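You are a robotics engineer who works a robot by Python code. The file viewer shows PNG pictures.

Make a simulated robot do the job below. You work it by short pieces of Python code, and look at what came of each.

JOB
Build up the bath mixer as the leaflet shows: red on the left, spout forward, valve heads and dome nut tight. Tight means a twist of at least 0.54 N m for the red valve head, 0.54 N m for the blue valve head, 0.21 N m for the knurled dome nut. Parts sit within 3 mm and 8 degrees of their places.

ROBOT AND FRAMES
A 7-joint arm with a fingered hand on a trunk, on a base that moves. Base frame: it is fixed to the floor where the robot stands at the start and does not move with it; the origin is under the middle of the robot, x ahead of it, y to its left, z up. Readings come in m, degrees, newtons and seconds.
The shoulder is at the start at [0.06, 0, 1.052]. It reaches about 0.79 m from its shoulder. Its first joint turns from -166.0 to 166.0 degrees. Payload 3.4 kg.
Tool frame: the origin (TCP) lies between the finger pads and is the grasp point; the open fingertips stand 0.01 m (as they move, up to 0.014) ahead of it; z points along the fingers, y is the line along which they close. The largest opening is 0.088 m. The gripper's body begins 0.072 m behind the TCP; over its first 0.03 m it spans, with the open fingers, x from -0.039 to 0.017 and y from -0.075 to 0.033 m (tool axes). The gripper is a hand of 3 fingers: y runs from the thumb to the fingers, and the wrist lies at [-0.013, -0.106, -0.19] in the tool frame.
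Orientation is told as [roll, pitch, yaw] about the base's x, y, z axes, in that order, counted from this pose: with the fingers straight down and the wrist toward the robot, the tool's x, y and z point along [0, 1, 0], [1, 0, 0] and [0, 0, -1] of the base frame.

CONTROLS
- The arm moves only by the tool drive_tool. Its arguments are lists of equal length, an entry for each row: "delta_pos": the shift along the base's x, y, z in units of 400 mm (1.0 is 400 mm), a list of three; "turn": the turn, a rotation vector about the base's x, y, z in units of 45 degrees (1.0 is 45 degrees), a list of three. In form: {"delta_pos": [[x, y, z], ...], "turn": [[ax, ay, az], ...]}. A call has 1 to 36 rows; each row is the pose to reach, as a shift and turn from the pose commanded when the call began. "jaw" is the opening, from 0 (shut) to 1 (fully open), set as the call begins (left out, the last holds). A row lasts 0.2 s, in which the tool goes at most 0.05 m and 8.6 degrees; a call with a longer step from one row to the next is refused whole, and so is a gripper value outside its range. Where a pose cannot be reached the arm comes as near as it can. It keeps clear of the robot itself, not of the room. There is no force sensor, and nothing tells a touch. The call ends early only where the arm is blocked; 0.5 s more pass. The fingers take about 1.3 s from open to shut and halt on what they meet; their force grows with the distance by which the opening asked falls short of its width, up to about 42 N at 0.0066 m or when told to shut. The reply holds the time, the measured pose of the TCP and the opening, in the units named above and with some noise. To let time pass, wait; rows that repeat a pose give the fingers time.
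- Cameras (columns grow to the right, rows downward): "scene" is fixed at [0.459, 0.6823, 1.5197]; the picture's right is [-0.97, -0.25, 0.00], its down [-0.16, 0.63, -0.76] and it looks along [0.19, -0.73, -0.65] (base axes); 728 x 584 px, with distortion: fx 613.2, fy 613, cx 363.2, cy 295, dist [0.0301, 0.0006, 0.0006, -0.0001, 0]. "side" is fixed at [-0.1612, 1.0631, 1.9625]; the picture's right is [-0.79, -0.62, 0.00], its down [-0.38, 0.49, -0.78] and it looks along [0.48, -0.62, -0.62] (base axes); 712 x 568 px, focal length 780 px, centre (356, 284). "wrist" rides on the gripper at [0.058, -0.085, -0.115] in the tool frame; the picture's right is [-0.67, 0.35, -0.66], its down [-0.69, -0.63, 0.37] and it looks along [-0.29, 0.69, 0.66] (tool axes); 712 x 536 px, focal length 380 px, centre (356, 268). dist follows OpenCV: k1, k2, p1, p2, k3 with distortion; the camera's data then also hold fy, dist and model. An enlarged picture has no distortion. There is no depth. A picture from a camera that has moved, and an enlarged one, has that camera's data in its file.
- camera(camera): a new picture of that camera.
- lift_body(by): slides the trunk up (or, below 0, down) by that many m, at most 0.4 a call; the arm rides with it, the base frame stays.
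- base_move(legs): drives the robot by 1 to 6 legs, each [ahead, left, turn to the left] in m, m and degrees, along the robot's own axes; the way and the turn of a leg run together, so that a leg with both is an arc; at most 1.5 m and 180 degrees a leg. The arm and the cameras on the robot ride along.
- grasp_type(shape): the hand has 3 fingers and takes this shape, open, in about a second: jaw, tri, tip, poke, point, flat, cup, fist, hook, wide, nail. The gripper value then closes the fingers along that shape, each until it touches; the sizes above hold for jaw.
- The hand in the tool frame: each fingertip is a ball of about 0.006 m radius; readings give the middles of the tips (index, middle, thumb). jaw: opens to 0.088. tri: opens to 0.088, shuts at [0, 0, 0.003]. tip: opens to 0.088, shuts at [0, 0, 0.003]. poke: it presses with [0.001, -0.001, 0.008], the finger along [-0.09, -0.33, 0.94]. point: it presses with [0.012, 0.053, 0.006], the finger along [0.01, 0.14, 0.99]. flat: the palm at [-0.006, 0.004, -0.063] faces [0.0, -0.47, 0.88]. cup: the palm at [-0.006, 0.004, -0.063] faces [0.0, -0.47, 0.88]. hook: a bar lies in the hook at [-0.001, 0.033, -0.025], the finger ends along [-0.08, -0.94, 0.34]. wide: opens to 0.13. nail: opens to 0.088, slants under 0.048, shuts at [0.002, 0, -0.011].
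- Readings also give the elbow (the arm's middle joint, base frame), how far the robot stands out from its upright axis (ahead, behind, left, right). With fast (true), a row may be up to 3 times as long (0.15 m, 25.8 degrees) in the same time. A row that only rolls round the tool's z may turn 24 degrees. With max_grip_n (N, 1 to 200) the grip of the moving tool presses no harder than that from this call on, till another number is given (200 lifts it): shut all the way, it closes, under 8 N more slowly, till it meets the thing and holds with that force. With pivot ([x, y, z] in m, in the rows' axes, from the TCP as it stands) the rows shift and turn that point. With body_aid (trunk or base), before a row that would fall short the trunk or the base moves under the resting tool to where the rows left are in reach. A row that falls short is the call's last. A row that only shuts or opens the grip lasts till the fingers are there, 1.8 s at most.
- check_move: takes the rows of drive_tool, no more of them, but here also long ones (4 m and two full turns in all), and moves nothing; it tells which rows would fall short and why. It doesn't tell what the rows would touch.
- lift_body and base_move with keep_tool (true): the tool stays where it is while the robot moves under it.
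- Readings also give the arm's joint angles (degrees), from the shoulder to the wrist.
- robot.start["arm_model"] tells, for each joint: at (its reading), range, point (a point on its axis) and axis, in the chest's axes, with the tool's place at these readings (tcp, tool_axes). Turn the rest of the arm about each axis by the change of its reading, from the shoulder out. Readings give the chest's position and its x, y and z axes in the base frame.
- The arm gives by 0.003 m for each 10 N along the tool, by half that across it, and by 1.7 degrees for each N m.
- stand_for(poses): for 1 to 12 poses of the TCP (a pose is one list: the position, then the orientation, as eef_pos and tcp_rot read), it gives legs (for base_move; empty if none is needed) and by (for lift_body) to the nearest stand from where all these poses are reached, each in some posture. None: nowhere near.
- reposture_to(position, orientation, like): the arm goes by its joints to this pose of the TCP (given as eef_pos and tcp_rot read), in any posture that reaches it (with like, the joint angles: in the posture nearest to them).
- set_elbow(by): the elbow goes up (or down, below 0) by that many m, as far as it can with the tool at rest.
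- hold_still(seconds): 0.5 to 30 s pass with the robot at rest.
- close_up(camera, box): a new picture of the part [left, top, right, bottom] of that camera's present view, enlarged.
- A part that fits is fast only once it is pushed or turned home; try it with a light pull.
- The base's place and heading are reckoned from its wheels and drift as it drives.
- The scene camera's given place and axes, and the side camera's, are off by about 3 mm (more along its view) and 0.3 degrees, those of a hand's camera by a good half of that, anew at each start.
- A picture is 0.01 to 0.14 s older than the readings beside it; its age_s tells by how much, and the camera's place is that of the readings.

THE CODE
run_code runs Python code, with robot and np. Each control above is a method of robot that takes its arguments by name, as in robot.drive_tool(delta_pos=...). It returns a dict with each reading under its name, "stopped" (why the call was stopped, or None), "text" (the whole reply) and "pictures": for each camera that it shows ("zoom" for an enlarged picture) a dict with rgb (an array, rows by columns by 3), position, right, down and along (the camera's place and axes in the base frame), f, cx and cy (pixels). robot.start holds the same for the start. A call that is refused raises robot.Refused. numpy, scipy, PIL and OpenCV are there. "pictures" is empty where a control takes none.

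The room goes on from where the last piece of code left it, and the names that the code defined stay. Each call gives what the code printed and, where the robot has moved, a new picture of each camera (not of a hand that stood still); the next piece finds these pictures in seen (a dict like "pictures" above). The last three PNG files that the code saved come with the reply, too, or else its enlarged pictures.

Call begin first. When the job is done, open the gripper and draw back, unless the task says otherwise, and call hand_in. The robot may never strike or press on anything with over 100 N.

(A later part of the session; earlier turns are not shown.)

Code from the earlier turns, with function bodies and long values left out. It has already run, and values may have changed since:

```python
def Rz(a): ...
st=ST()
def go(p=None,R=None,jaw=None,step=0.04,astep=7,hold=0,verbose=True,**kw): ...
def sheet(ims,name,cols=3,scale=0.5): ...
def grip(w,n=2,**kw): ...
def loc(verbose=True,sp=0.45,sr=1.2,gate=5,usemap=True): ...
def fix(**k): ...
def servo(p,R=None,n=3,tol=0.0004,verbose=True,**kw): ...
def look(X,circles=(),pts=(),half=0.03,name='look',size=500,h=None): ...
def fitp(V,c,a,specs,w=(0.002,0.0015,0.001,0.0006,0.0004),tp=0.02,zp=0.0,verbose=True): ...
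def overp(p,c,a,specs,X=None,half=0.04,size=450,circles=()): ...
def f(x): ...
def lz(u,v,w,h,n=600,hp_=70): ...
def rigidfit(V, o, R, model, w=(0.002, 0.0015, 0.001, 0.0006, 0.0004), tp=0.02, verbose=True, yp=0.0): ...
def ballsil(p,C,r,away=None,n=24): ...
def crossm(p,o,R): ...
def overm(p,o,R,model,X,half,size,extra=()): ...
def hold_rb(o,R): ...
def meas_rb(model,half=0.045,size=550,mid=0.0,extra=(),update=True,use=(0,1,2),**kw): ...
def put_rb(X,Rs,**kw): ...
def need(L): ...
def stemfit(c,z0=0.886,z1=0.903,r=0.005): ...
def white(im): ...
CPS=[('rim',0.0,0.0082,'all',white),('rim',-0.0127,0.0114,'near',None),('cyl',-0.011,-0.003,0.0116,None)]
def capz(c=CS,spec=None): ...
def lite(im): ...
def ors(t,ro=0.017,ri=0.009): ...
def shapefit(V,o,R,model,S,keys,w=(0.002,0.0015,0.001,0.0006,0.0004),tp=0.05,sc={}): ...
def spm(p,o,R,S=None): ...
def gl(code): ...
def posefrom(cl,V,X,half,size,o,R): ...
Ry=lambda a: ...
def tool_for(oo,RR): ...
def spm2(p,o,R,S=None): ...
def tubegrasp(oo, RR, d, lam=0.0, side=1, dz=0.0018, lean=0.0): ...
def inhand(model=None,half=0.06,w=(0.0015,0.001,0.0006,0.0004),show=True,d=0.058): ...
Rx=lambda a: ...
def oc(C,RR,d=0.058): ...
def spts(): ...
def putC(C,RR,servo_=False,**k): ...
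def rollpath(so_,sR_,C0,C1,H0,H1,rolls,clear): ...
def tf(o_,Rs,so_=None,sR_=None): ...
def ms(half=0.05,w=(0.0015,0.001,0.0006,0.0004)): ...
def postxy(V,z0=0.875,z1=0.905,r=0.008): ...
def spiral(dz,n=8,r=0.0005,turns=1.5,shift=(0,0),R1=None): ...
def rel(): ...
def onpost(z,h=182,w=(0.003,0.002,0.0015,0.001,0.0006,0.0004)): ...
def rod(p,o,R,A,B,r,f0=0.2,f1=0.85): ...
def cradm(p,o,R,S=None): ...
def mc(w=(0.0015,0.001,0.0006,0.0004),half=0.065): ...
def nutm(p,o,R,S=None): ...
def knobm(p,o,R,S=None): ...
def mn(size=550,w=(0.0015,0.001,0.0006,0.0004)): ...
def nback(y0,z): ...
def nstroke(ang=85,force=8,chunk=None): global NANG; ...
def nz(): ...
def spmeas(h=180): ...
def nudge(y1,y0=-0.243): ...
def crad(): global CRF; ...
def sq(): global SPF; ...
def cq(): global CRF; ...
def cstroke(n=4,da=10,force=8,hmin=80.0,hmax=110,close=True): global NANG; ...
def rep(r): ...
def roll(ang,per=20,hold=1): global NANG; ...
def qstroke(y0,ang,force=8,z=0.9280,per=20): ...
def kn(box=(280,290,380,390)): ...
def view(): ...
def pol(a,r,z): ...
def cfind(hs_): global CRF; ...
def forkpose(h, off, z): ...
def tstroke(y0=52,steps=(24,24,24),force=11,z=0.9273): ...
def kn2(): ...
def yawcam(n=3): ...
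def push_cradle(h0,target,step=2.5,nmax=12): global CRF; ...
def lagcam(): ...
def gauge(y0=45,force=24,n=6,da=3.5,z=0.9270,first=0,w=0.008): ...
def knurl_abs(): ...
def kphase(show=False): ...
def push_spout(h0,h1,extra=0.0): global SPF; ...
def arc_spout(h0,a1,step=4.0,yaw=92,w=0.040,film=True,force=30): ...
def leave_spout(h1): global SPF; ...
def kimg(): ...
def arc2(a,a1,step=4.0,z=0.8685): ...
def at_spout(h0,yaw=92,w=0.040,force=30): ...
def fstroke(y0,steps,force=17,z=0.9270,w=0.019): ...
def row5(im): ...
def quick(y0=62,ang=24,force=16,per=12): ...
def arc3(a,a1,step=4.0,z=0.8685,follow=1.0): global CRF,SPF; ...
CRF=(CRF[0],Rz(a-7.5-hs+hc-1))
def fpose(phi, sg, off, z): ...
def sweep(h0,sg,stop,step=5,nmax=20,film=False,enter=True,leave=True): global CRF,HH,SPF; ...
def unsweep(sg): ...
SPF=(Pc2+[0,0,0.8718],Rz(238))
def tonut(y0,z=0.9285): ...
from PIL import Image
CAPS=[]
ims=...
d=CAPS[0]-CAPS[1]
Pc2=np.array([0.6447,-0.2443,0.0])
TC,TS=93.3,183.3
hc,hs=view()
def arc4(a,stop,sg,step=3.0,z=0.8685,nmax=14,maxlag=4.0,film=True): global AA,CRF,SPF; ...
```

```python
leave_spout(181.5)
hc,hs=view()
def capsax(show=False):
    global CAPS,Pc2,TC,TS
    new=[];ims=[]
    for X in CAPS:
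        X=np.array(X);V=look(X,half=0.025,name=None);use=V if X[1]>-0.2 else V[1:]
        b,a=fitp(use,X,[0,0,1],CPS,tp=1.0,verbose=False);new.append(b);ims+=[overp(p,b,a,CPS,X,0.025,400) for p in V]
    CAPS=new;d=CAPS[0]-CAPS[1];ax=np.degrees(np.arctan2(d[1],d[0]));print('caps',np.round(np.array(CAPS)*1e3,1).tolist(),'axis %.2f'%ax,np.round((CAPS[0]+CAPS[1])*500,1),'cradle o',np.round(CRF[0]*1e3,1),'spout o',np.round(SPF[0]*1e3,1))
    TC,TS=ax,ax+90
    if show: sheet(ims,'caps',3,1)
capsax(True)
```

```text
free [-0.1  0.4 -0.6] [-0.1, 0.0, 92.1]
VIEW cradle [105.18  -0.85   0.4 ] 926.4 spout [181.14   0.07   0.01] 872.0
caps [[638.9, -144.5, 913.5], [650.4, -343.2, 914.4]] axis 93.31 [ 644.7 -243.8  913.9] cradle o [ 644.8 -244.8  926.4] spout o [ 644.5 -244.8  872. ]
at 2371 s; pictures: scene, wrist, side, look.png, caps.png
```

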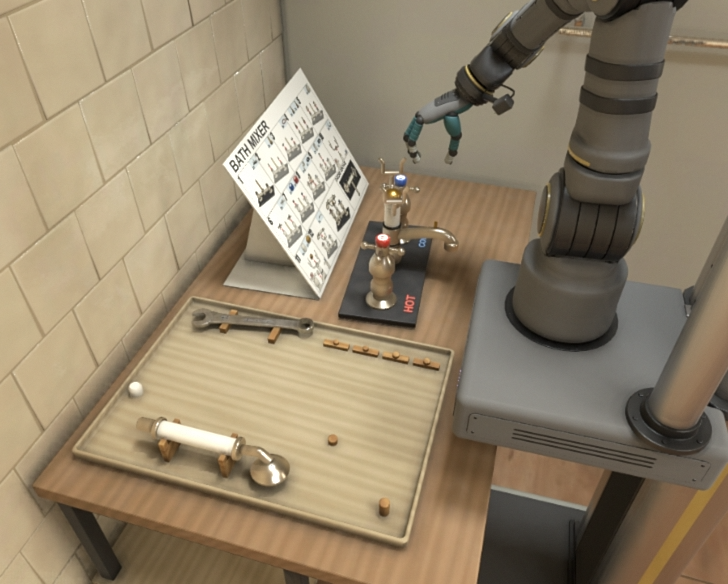

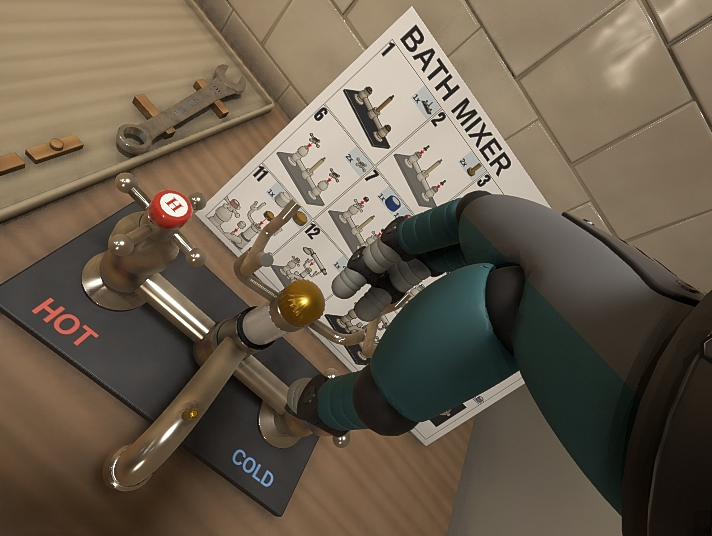

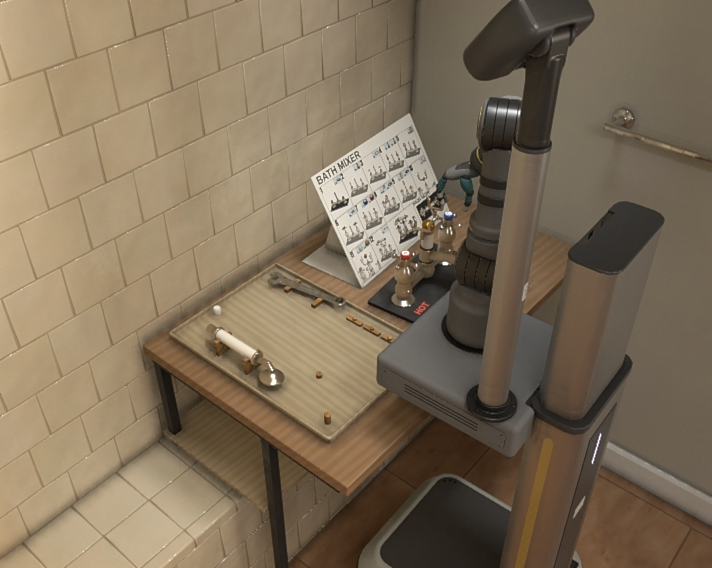

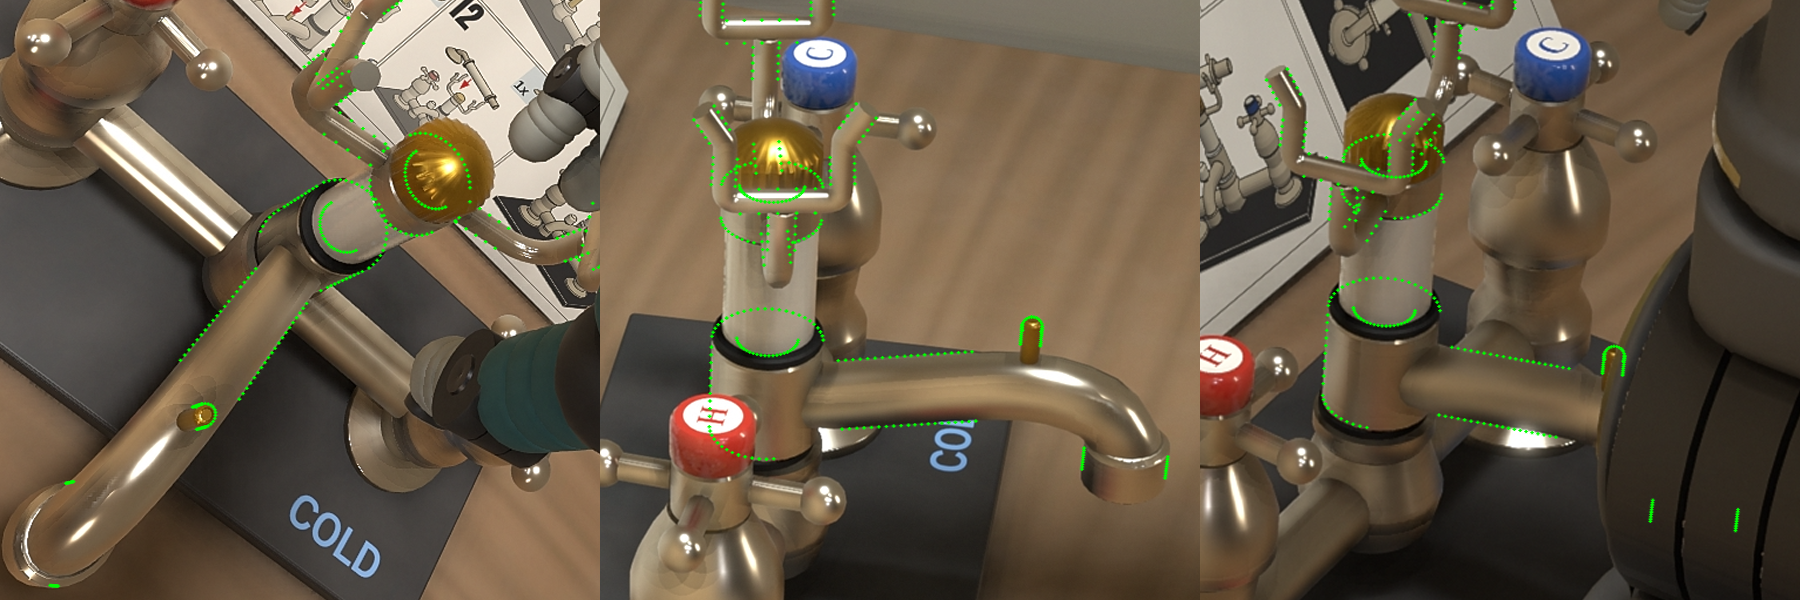

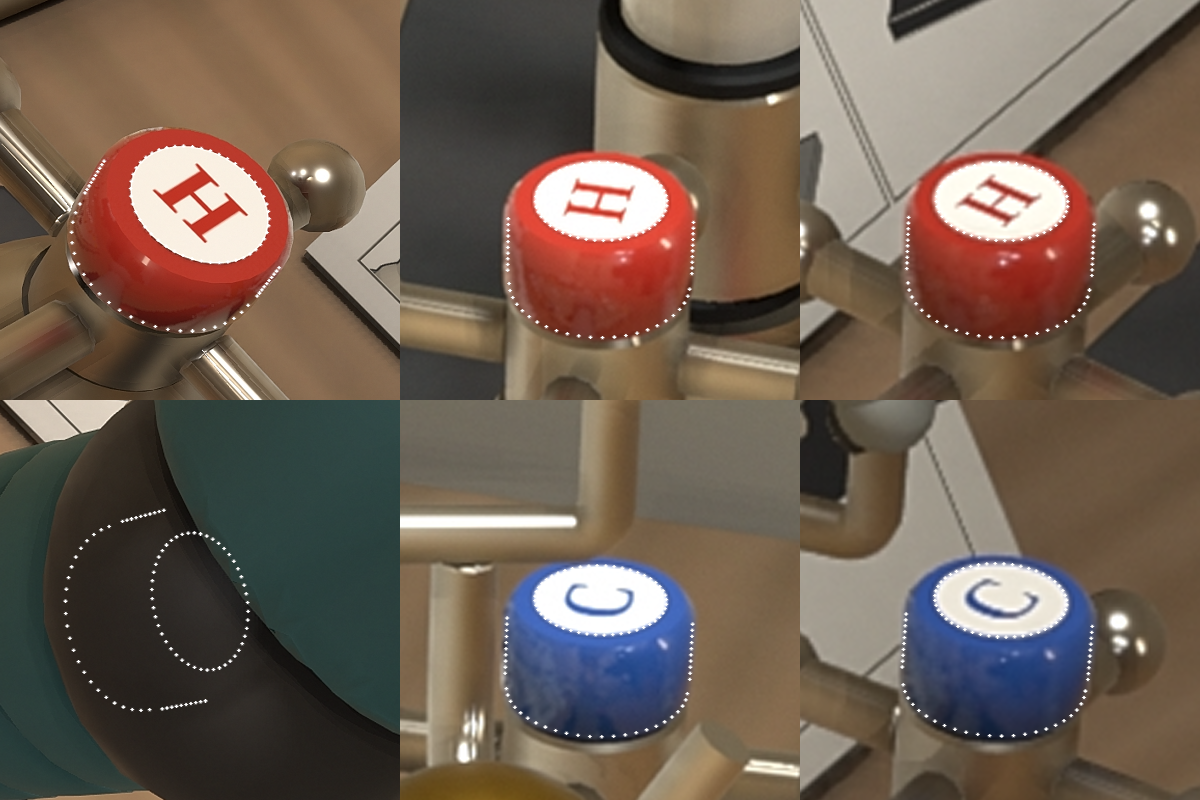

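```python
Pc2=np.array([0.6447,-0.2446,0.0])
def sweep2(h0,sg,stop,step=3,nmax=20,enter=True,maxlag=3.5):
    global CRF,SPF,HH,L0
    add=0 if sg>0 else 180
    if enter:
        grip(0.072,n=2,max_grip_n=40)
        p_,R_=fpose(h0+add,sg,0.0,1.02);need([(p_,R_)]);go(p_,R_,verbose=False);servo(p_,R_,n=2,verbose=False)
        p_,R_=fpose(h0+add,sg,0.0,0.967);servo(p_,R_,n=2,step=0.012,verbose=False);e,z=cq()
        HH=e[0]%360+4*sg;p_,R_=fpose(HH+add,sg,-0.008,0.967);go(p_,R_,step=0.004,astep=3,hold=2,verbose=False);loc(verbose=False);L0=st.mp-st.p
    e,z=cq();e[0]%=360;s,_=sq();ims=[kimg()];print('start HH %.1f'%HH,np.round(e,1),np.round(s,1),np.round(L0*1e3,1))
    for i in range(nmax):
        d=min(step,max(0.7,stop(e[0],s[0])))*sg;HH+=d;p_,R_=fpose(HH+add,sg,-0.008,0.967);r=go(p_,R_,astep=2.6,hold=1,verbose=False)
        CRF=(CRF[0],Rz(d*(0.8 if i or not enter else 0.2))@CRF[1]);SPF=(SPF[0],Rz(d*0.25)@SPF[1])
        e,z=cq();e[0]%=360;s,_=sq();lag=(st.mp-st.p-L0)*1e3
        print('HH %.1f d %.1f'%(HH,HH-e[0]),'cr',np.round(e,1),'sp',np.round(s,1),'lag',np.round(lag,1),np.round(np.array(r['fingertips'])[:2,:2].ravel()*1e3,1),r['tcp_rot'])
        ims.append(kimg())
        if stop(e[0],s[0])<0.4 or np.linalg.norm(lag[:2])>maxlag or abs(HH-e[0])>16 or r['stopped']: break
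    if len(ims)%2: ims.append(ims[-1]*0)
    k=len(ims)//2;Image.fromarray(np.hstack([np.vstack(ims[:k]),np.vstack(ims[k:])])).save('film.png')
sweep2(hc%360,-1,lambda c_,s_: min(c_-TC,(s_-179.0)*3),step=2,nmax=5)
```

```text
start HH 101.1 [105.1  -0.3   0.2] [181.3   0.2   0.2] [-0.2 -0.1 -0. ]
HH 99.1 d -5.3 cr [104.4  -0.6   0.3] sp [181.1   0.3   0.2] lag [ 0.2  0.1 -0.1] [ 8.5 41.6 -7.1 42.6] [0.1, -0.3, 9.3]
HH 97.1 d -6.8 cr [103.9  -0.3   0.2] sp [180.8   0.3   0.1] lag [ 0.6  0.5 -0.3] [ 7.8 43.1 -7.1 42.6] [0.1, -0.2, 7.3]
HH 95.1 d -7.7 cr [102.8  -0.3   0.1] sp [180.    0.3   0.2] lag [ 1.   0.5 -0.7] [ 7.8 43.1 -7.1 42.6] [0.1, -0.2, 5.4]
HH 93.1 d -8.2 cr [101.3  -0.3   0.2] sp [178.8   0.4   0.2] lag [ 0.9  0.5 -0.2] [ 7.8 43.1 -7.1 42.6] [-0.1, -0.2, 3.4]
at 2380 s; pictures: scene, wrist, side, look.png, film.png
```

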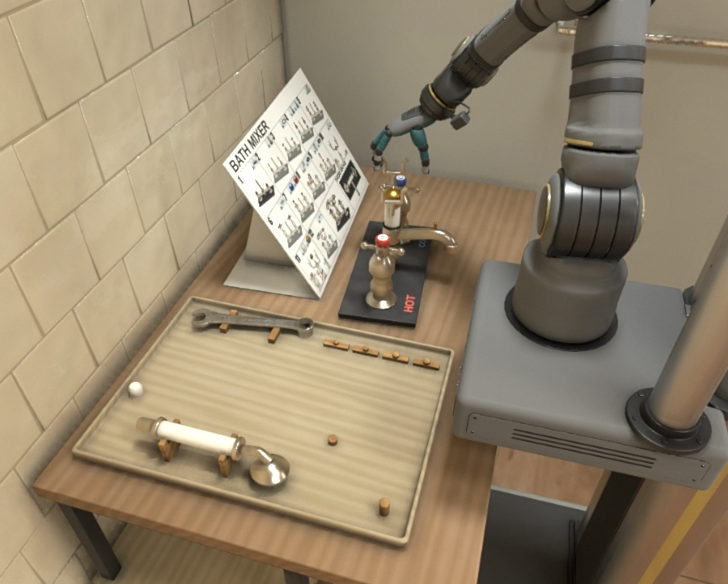

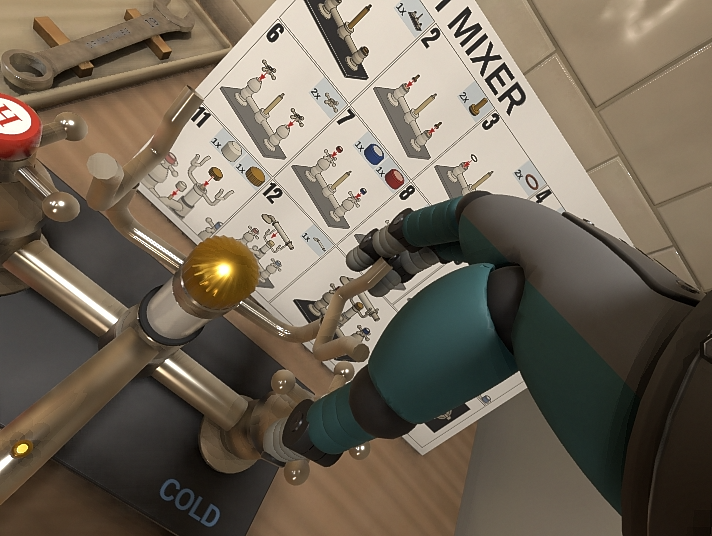

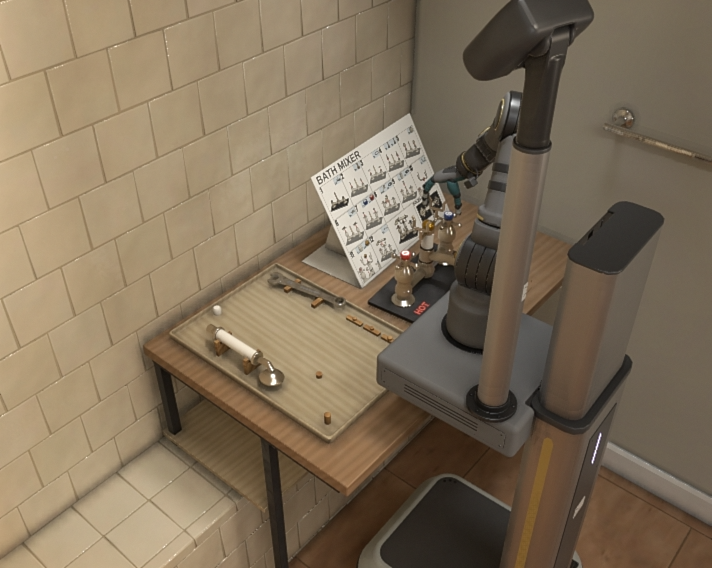

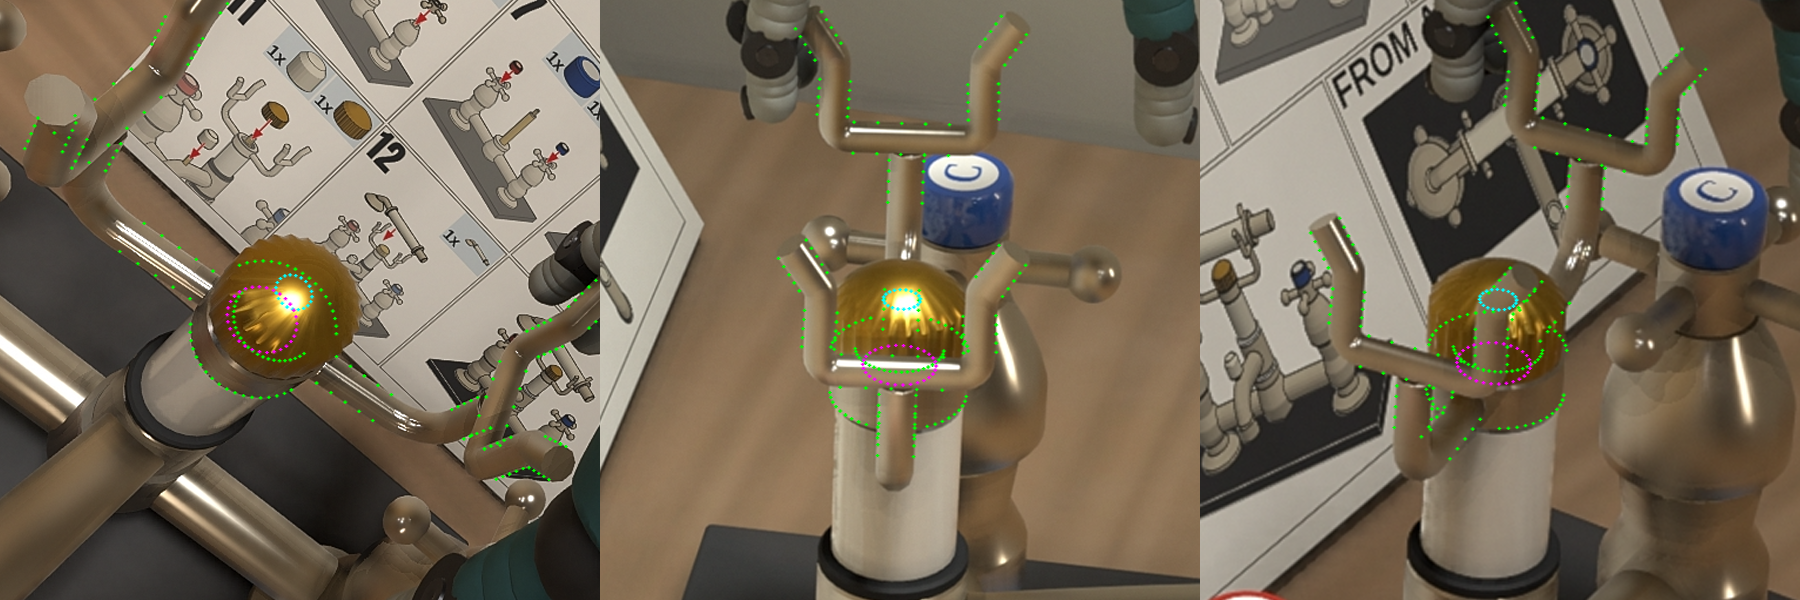

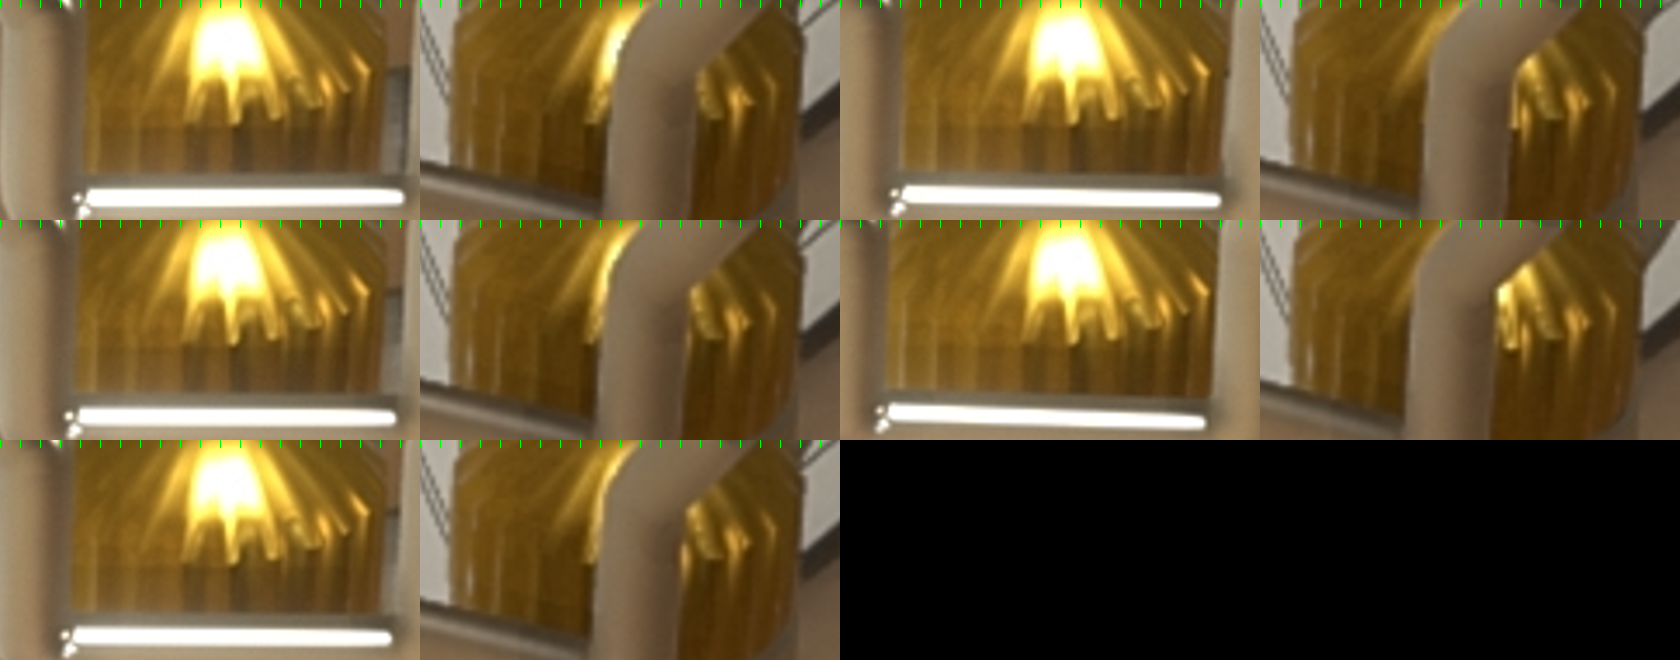

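```python
unsweep(-1)
hc,hs=view()
NANG=0
print(kphase())
fstroke(-10,[-6,-6,-12,-12,-12,-12],force=15,z=0.9272)
print(kphase())
```

```text
VIEW cradle [100.71  -0.6    0.25] 926.8 spout [177.71   0.02  -0.03] 872.1
[(np.float64(14.1), np.float64(0.01)), (np.float64(13.2), np.float64(0.01)), (np.float64(10.4), np.float64(0.004))]
0 t 2390.9 cr [100.9  -0.9   0.4] 926.3 sp [178.2   0.3   0.2] 872.1 yaw -10.1 lag -0.12 tipx [ 6.8 -8.2 -0.7] open 0.0341
lagcam 0.02 -6 t 2392.7 cr [100.7  -0.4   0.3] 926.9 sp [178.2   0.3   0.2] 872.3 yaw -4.0 lag -0.02 tipx [ 8.3 -8.3  1.6] open 0.023
lagcam -0.20 -12 t 2393.4 cr [100.9  -0.3   0.3] 926.7 sp [178.4   0.1   0.8] 871.9 yaw 1.9 lag -0.12 tipx [ 8.3 -8.3  3.7] open 0.0224
lagcam -0.01 -24 t 2394.6 cr [102.9  -0.2   0.3] 927.1 sp [178.8   0.2   0. ] 872.2 yaw 14.0 lag -0.02 tipx [ 7.  -7.5  2.1] open 0.0199
lagcam -0.00 -36 t 2395.8 cr [101.5  -2.9   0.9] 925.7 sp [181.2   0.1  -0.1] 872.1 yaw 25.9 lag -0.12 tipx [ 7.  -7.5  3.7] open 0.0204
lagcam -0.06 -48 t 2397.0 cr [100.2  -0.    4.6] 926.5 sp [183.8   0.1   0.1] 872.0 yaw 37.9 lag -0.12 tipx [ 7.5 -7.7  5.5] open 0.0206
thumb rolls
springback cam 0.16 reading 0.00
[(np.float64(7.5), np.float64(0.025)), (np.float64(9.6), np.float64(0.007)), (np.float64(3.4), np.float64(0.004))]
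at 2399 s; pictures: scene, wrist, side, look.png, knurl.png
```

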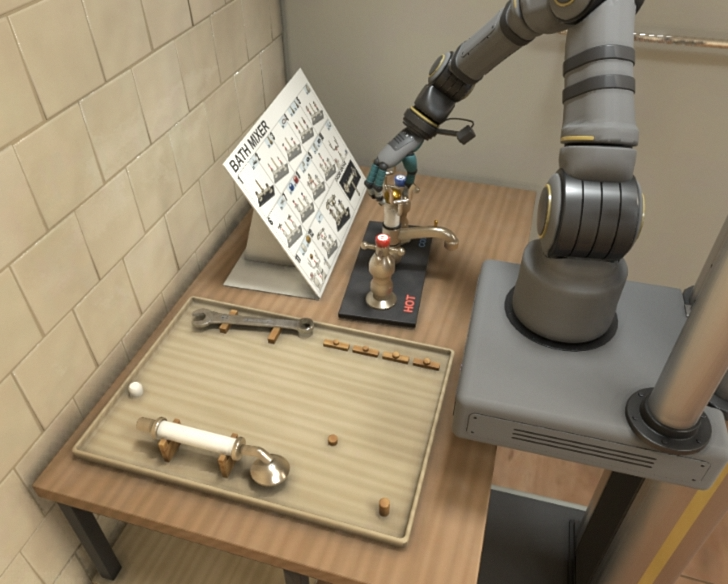

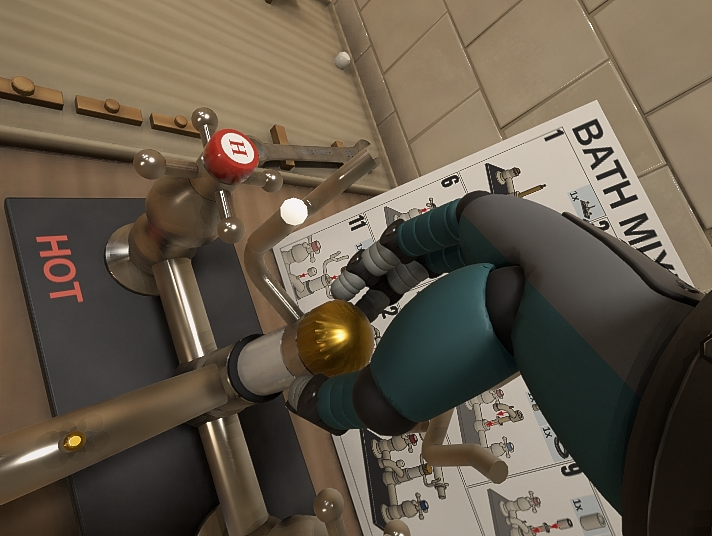

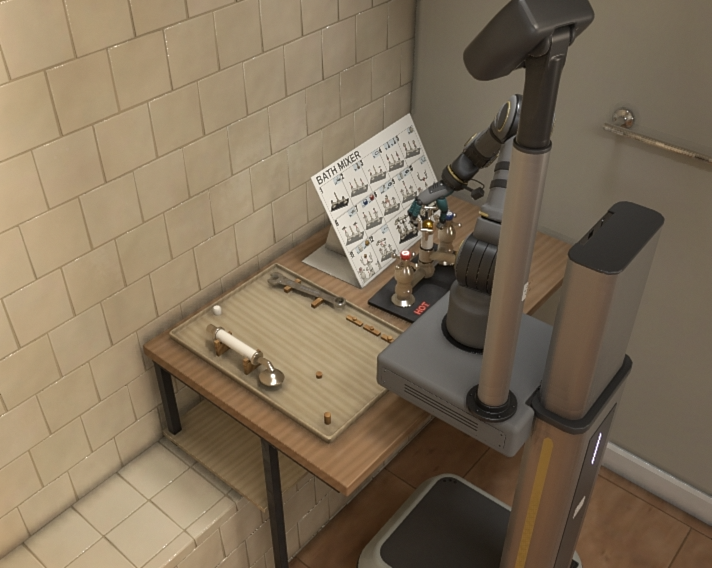

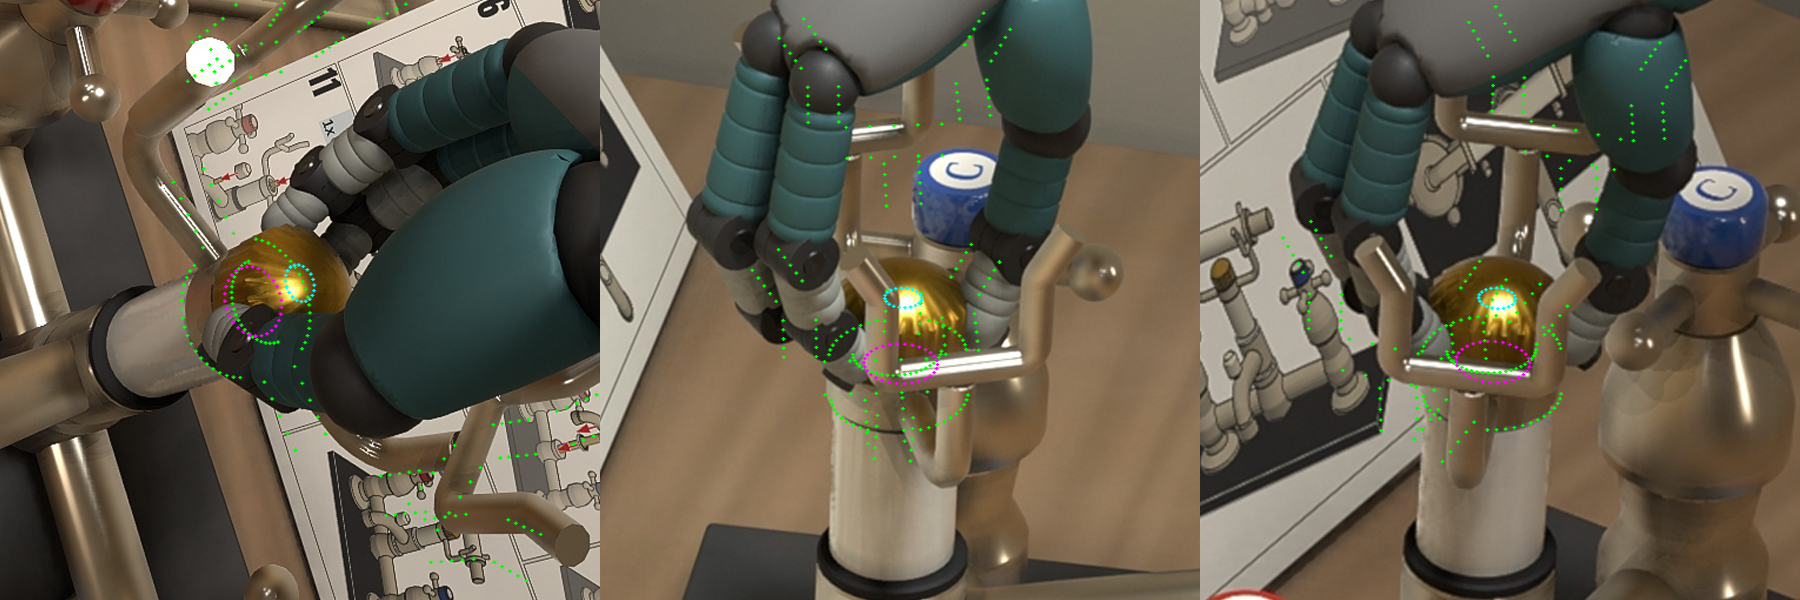

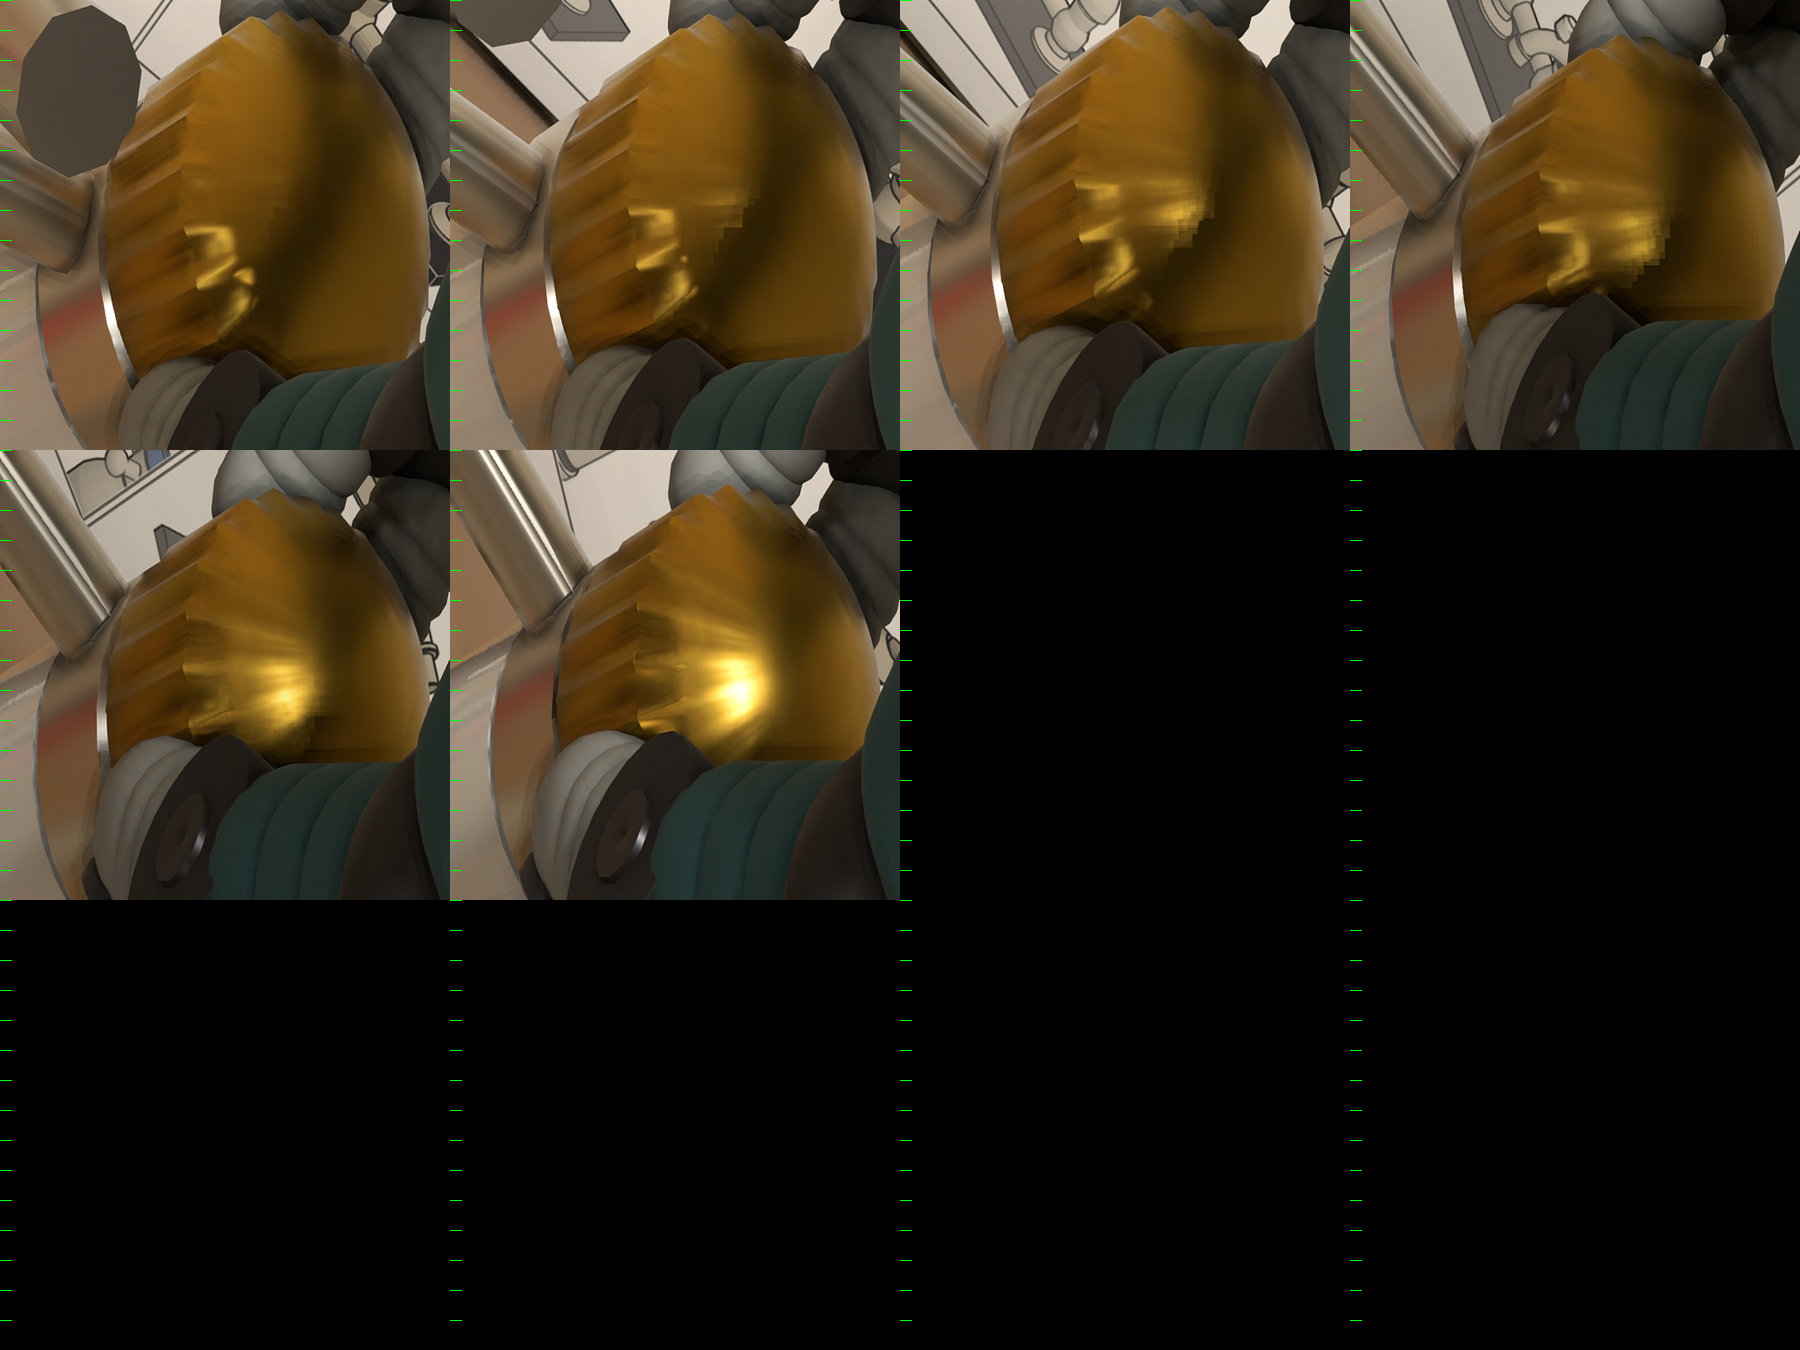

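```python
fix(verbose=False);go(st.p+[0,0,0.085],verbose=False)
servo([0.58,-0.243,1.02],[0,0,5],n=2,verbose=False)
CRF=(np.array([0.6448,-0.2447,0.9268]),Rz(118))
cfind([112,116,120,124])
hc,hs=view()
print(kphase())
```

```text
112 rigid [ 646.49 -244.75  925.25] ypr [110.55  -0.88  -0.03] n 474 med 0.154
116 rigid [ 645.44 -244.21  926.96] ypr [118.92  -0.41   0.15] n 540 med 0.133
120 rigid [ 645.43 -244.2   926.96] ypr [118.92  -0.41   0.16] n 540 med 0.132
124 rigid [ 644.85 -243.41  927.31] ypr [124.9    0.64  -1.96] n 498 med 0.153
VIEW cradle [119.    -1.     0.14] 926.3 spout [184.22   0.05  -0.05] 872.0
[(np.float64(10.0), np.float64(0.012)), (np.float64(2.0), np.float64(0.005)), (np.float64(5.3), np.float64(0.008))]
at 2403 s; pictures: scene, wrist, side, look.png
```

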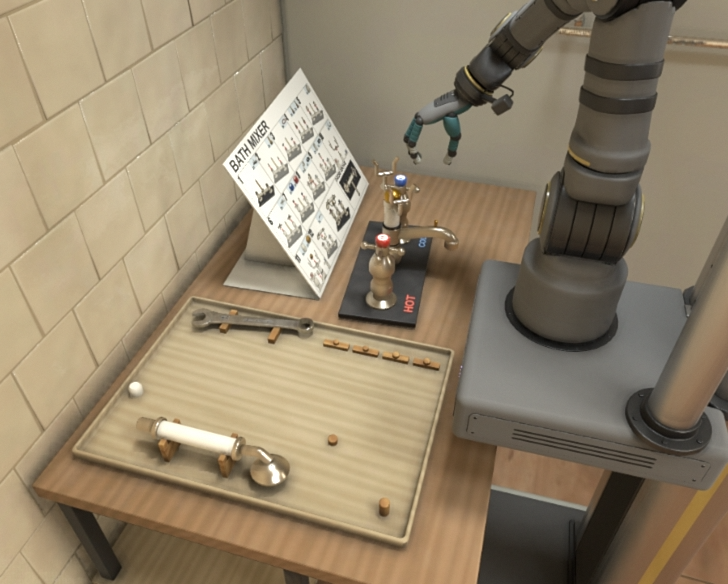

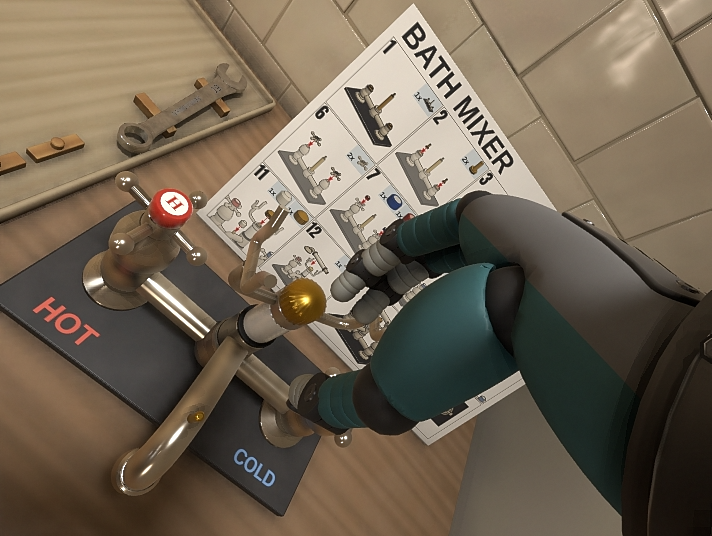

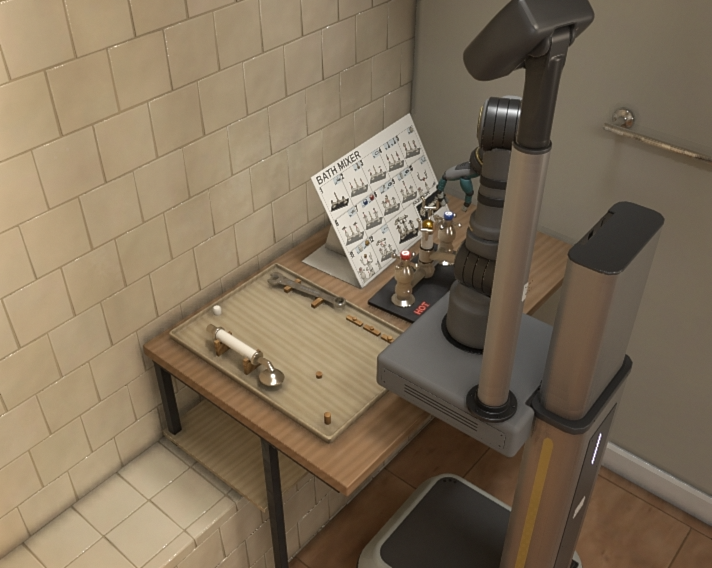

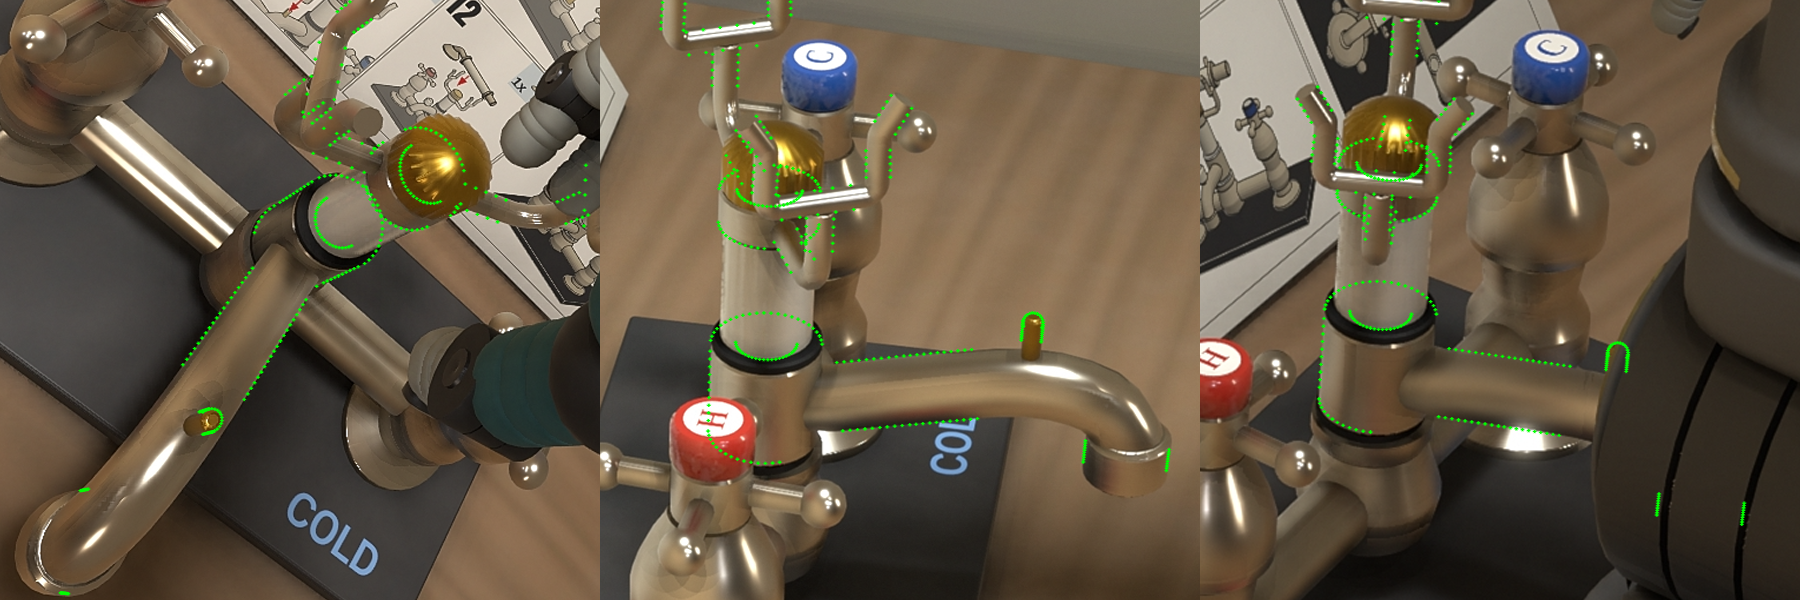

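```python
at_spout(hs)
arc4(hs+4,lambda c_,s_:192-s_,1,step=1.6,nmax=7,maxlag=2.5)
```

```text
servo 1 [ 553.1 -252.3  869. ] [-0.07  0.08 92.03] open 0.0386 q [80.3, 45.4, 25.9, 98.7, 0.2, 71.5, -148.5]
start [119.   -1.2   0.1] [182.3  -1.1   1. ] lag0 [ 0.6 -0.3 -0.5]
pol 189.8 cr [119.   -1.1   0.1] sp [184.1   0.2  -0.2] lag [-0.8  1.1  0.2] [-0.1, 0.1, 92.0] [  7.8  26.4  -6.6  25.9   0.  -27.5]
pol 191.4 cr [118.9  -0.2   0. ] sp [184.5   0.1  -0.2] lag [-0.7  1.2  0.1] [-0.1, 0.1, 92.0] [  6.8  25.7  -6.5  27.1   0.  -27.5]
pol 193.0 cr [119.2  -0.5   0.2] sp [184.6   0.2  -0.2] lag [-1.   1.7 -0.2] [-0.1, 0.1, 92.0] [  7.9  27.1  -6.5  27.1   0.  -27.5]
pol 194.6 cr [119.5  -0.4   0. ] sp [184.8  -0.1  -0.8] lag [-1.2  3.1 -0.2] [-0.1, 0.0, 92.1] [  7.1  26.9  -7.2  27.1   0.  -27.5]
at 2414 s; pictures: scene, wrist, side, look.png, film.png
```

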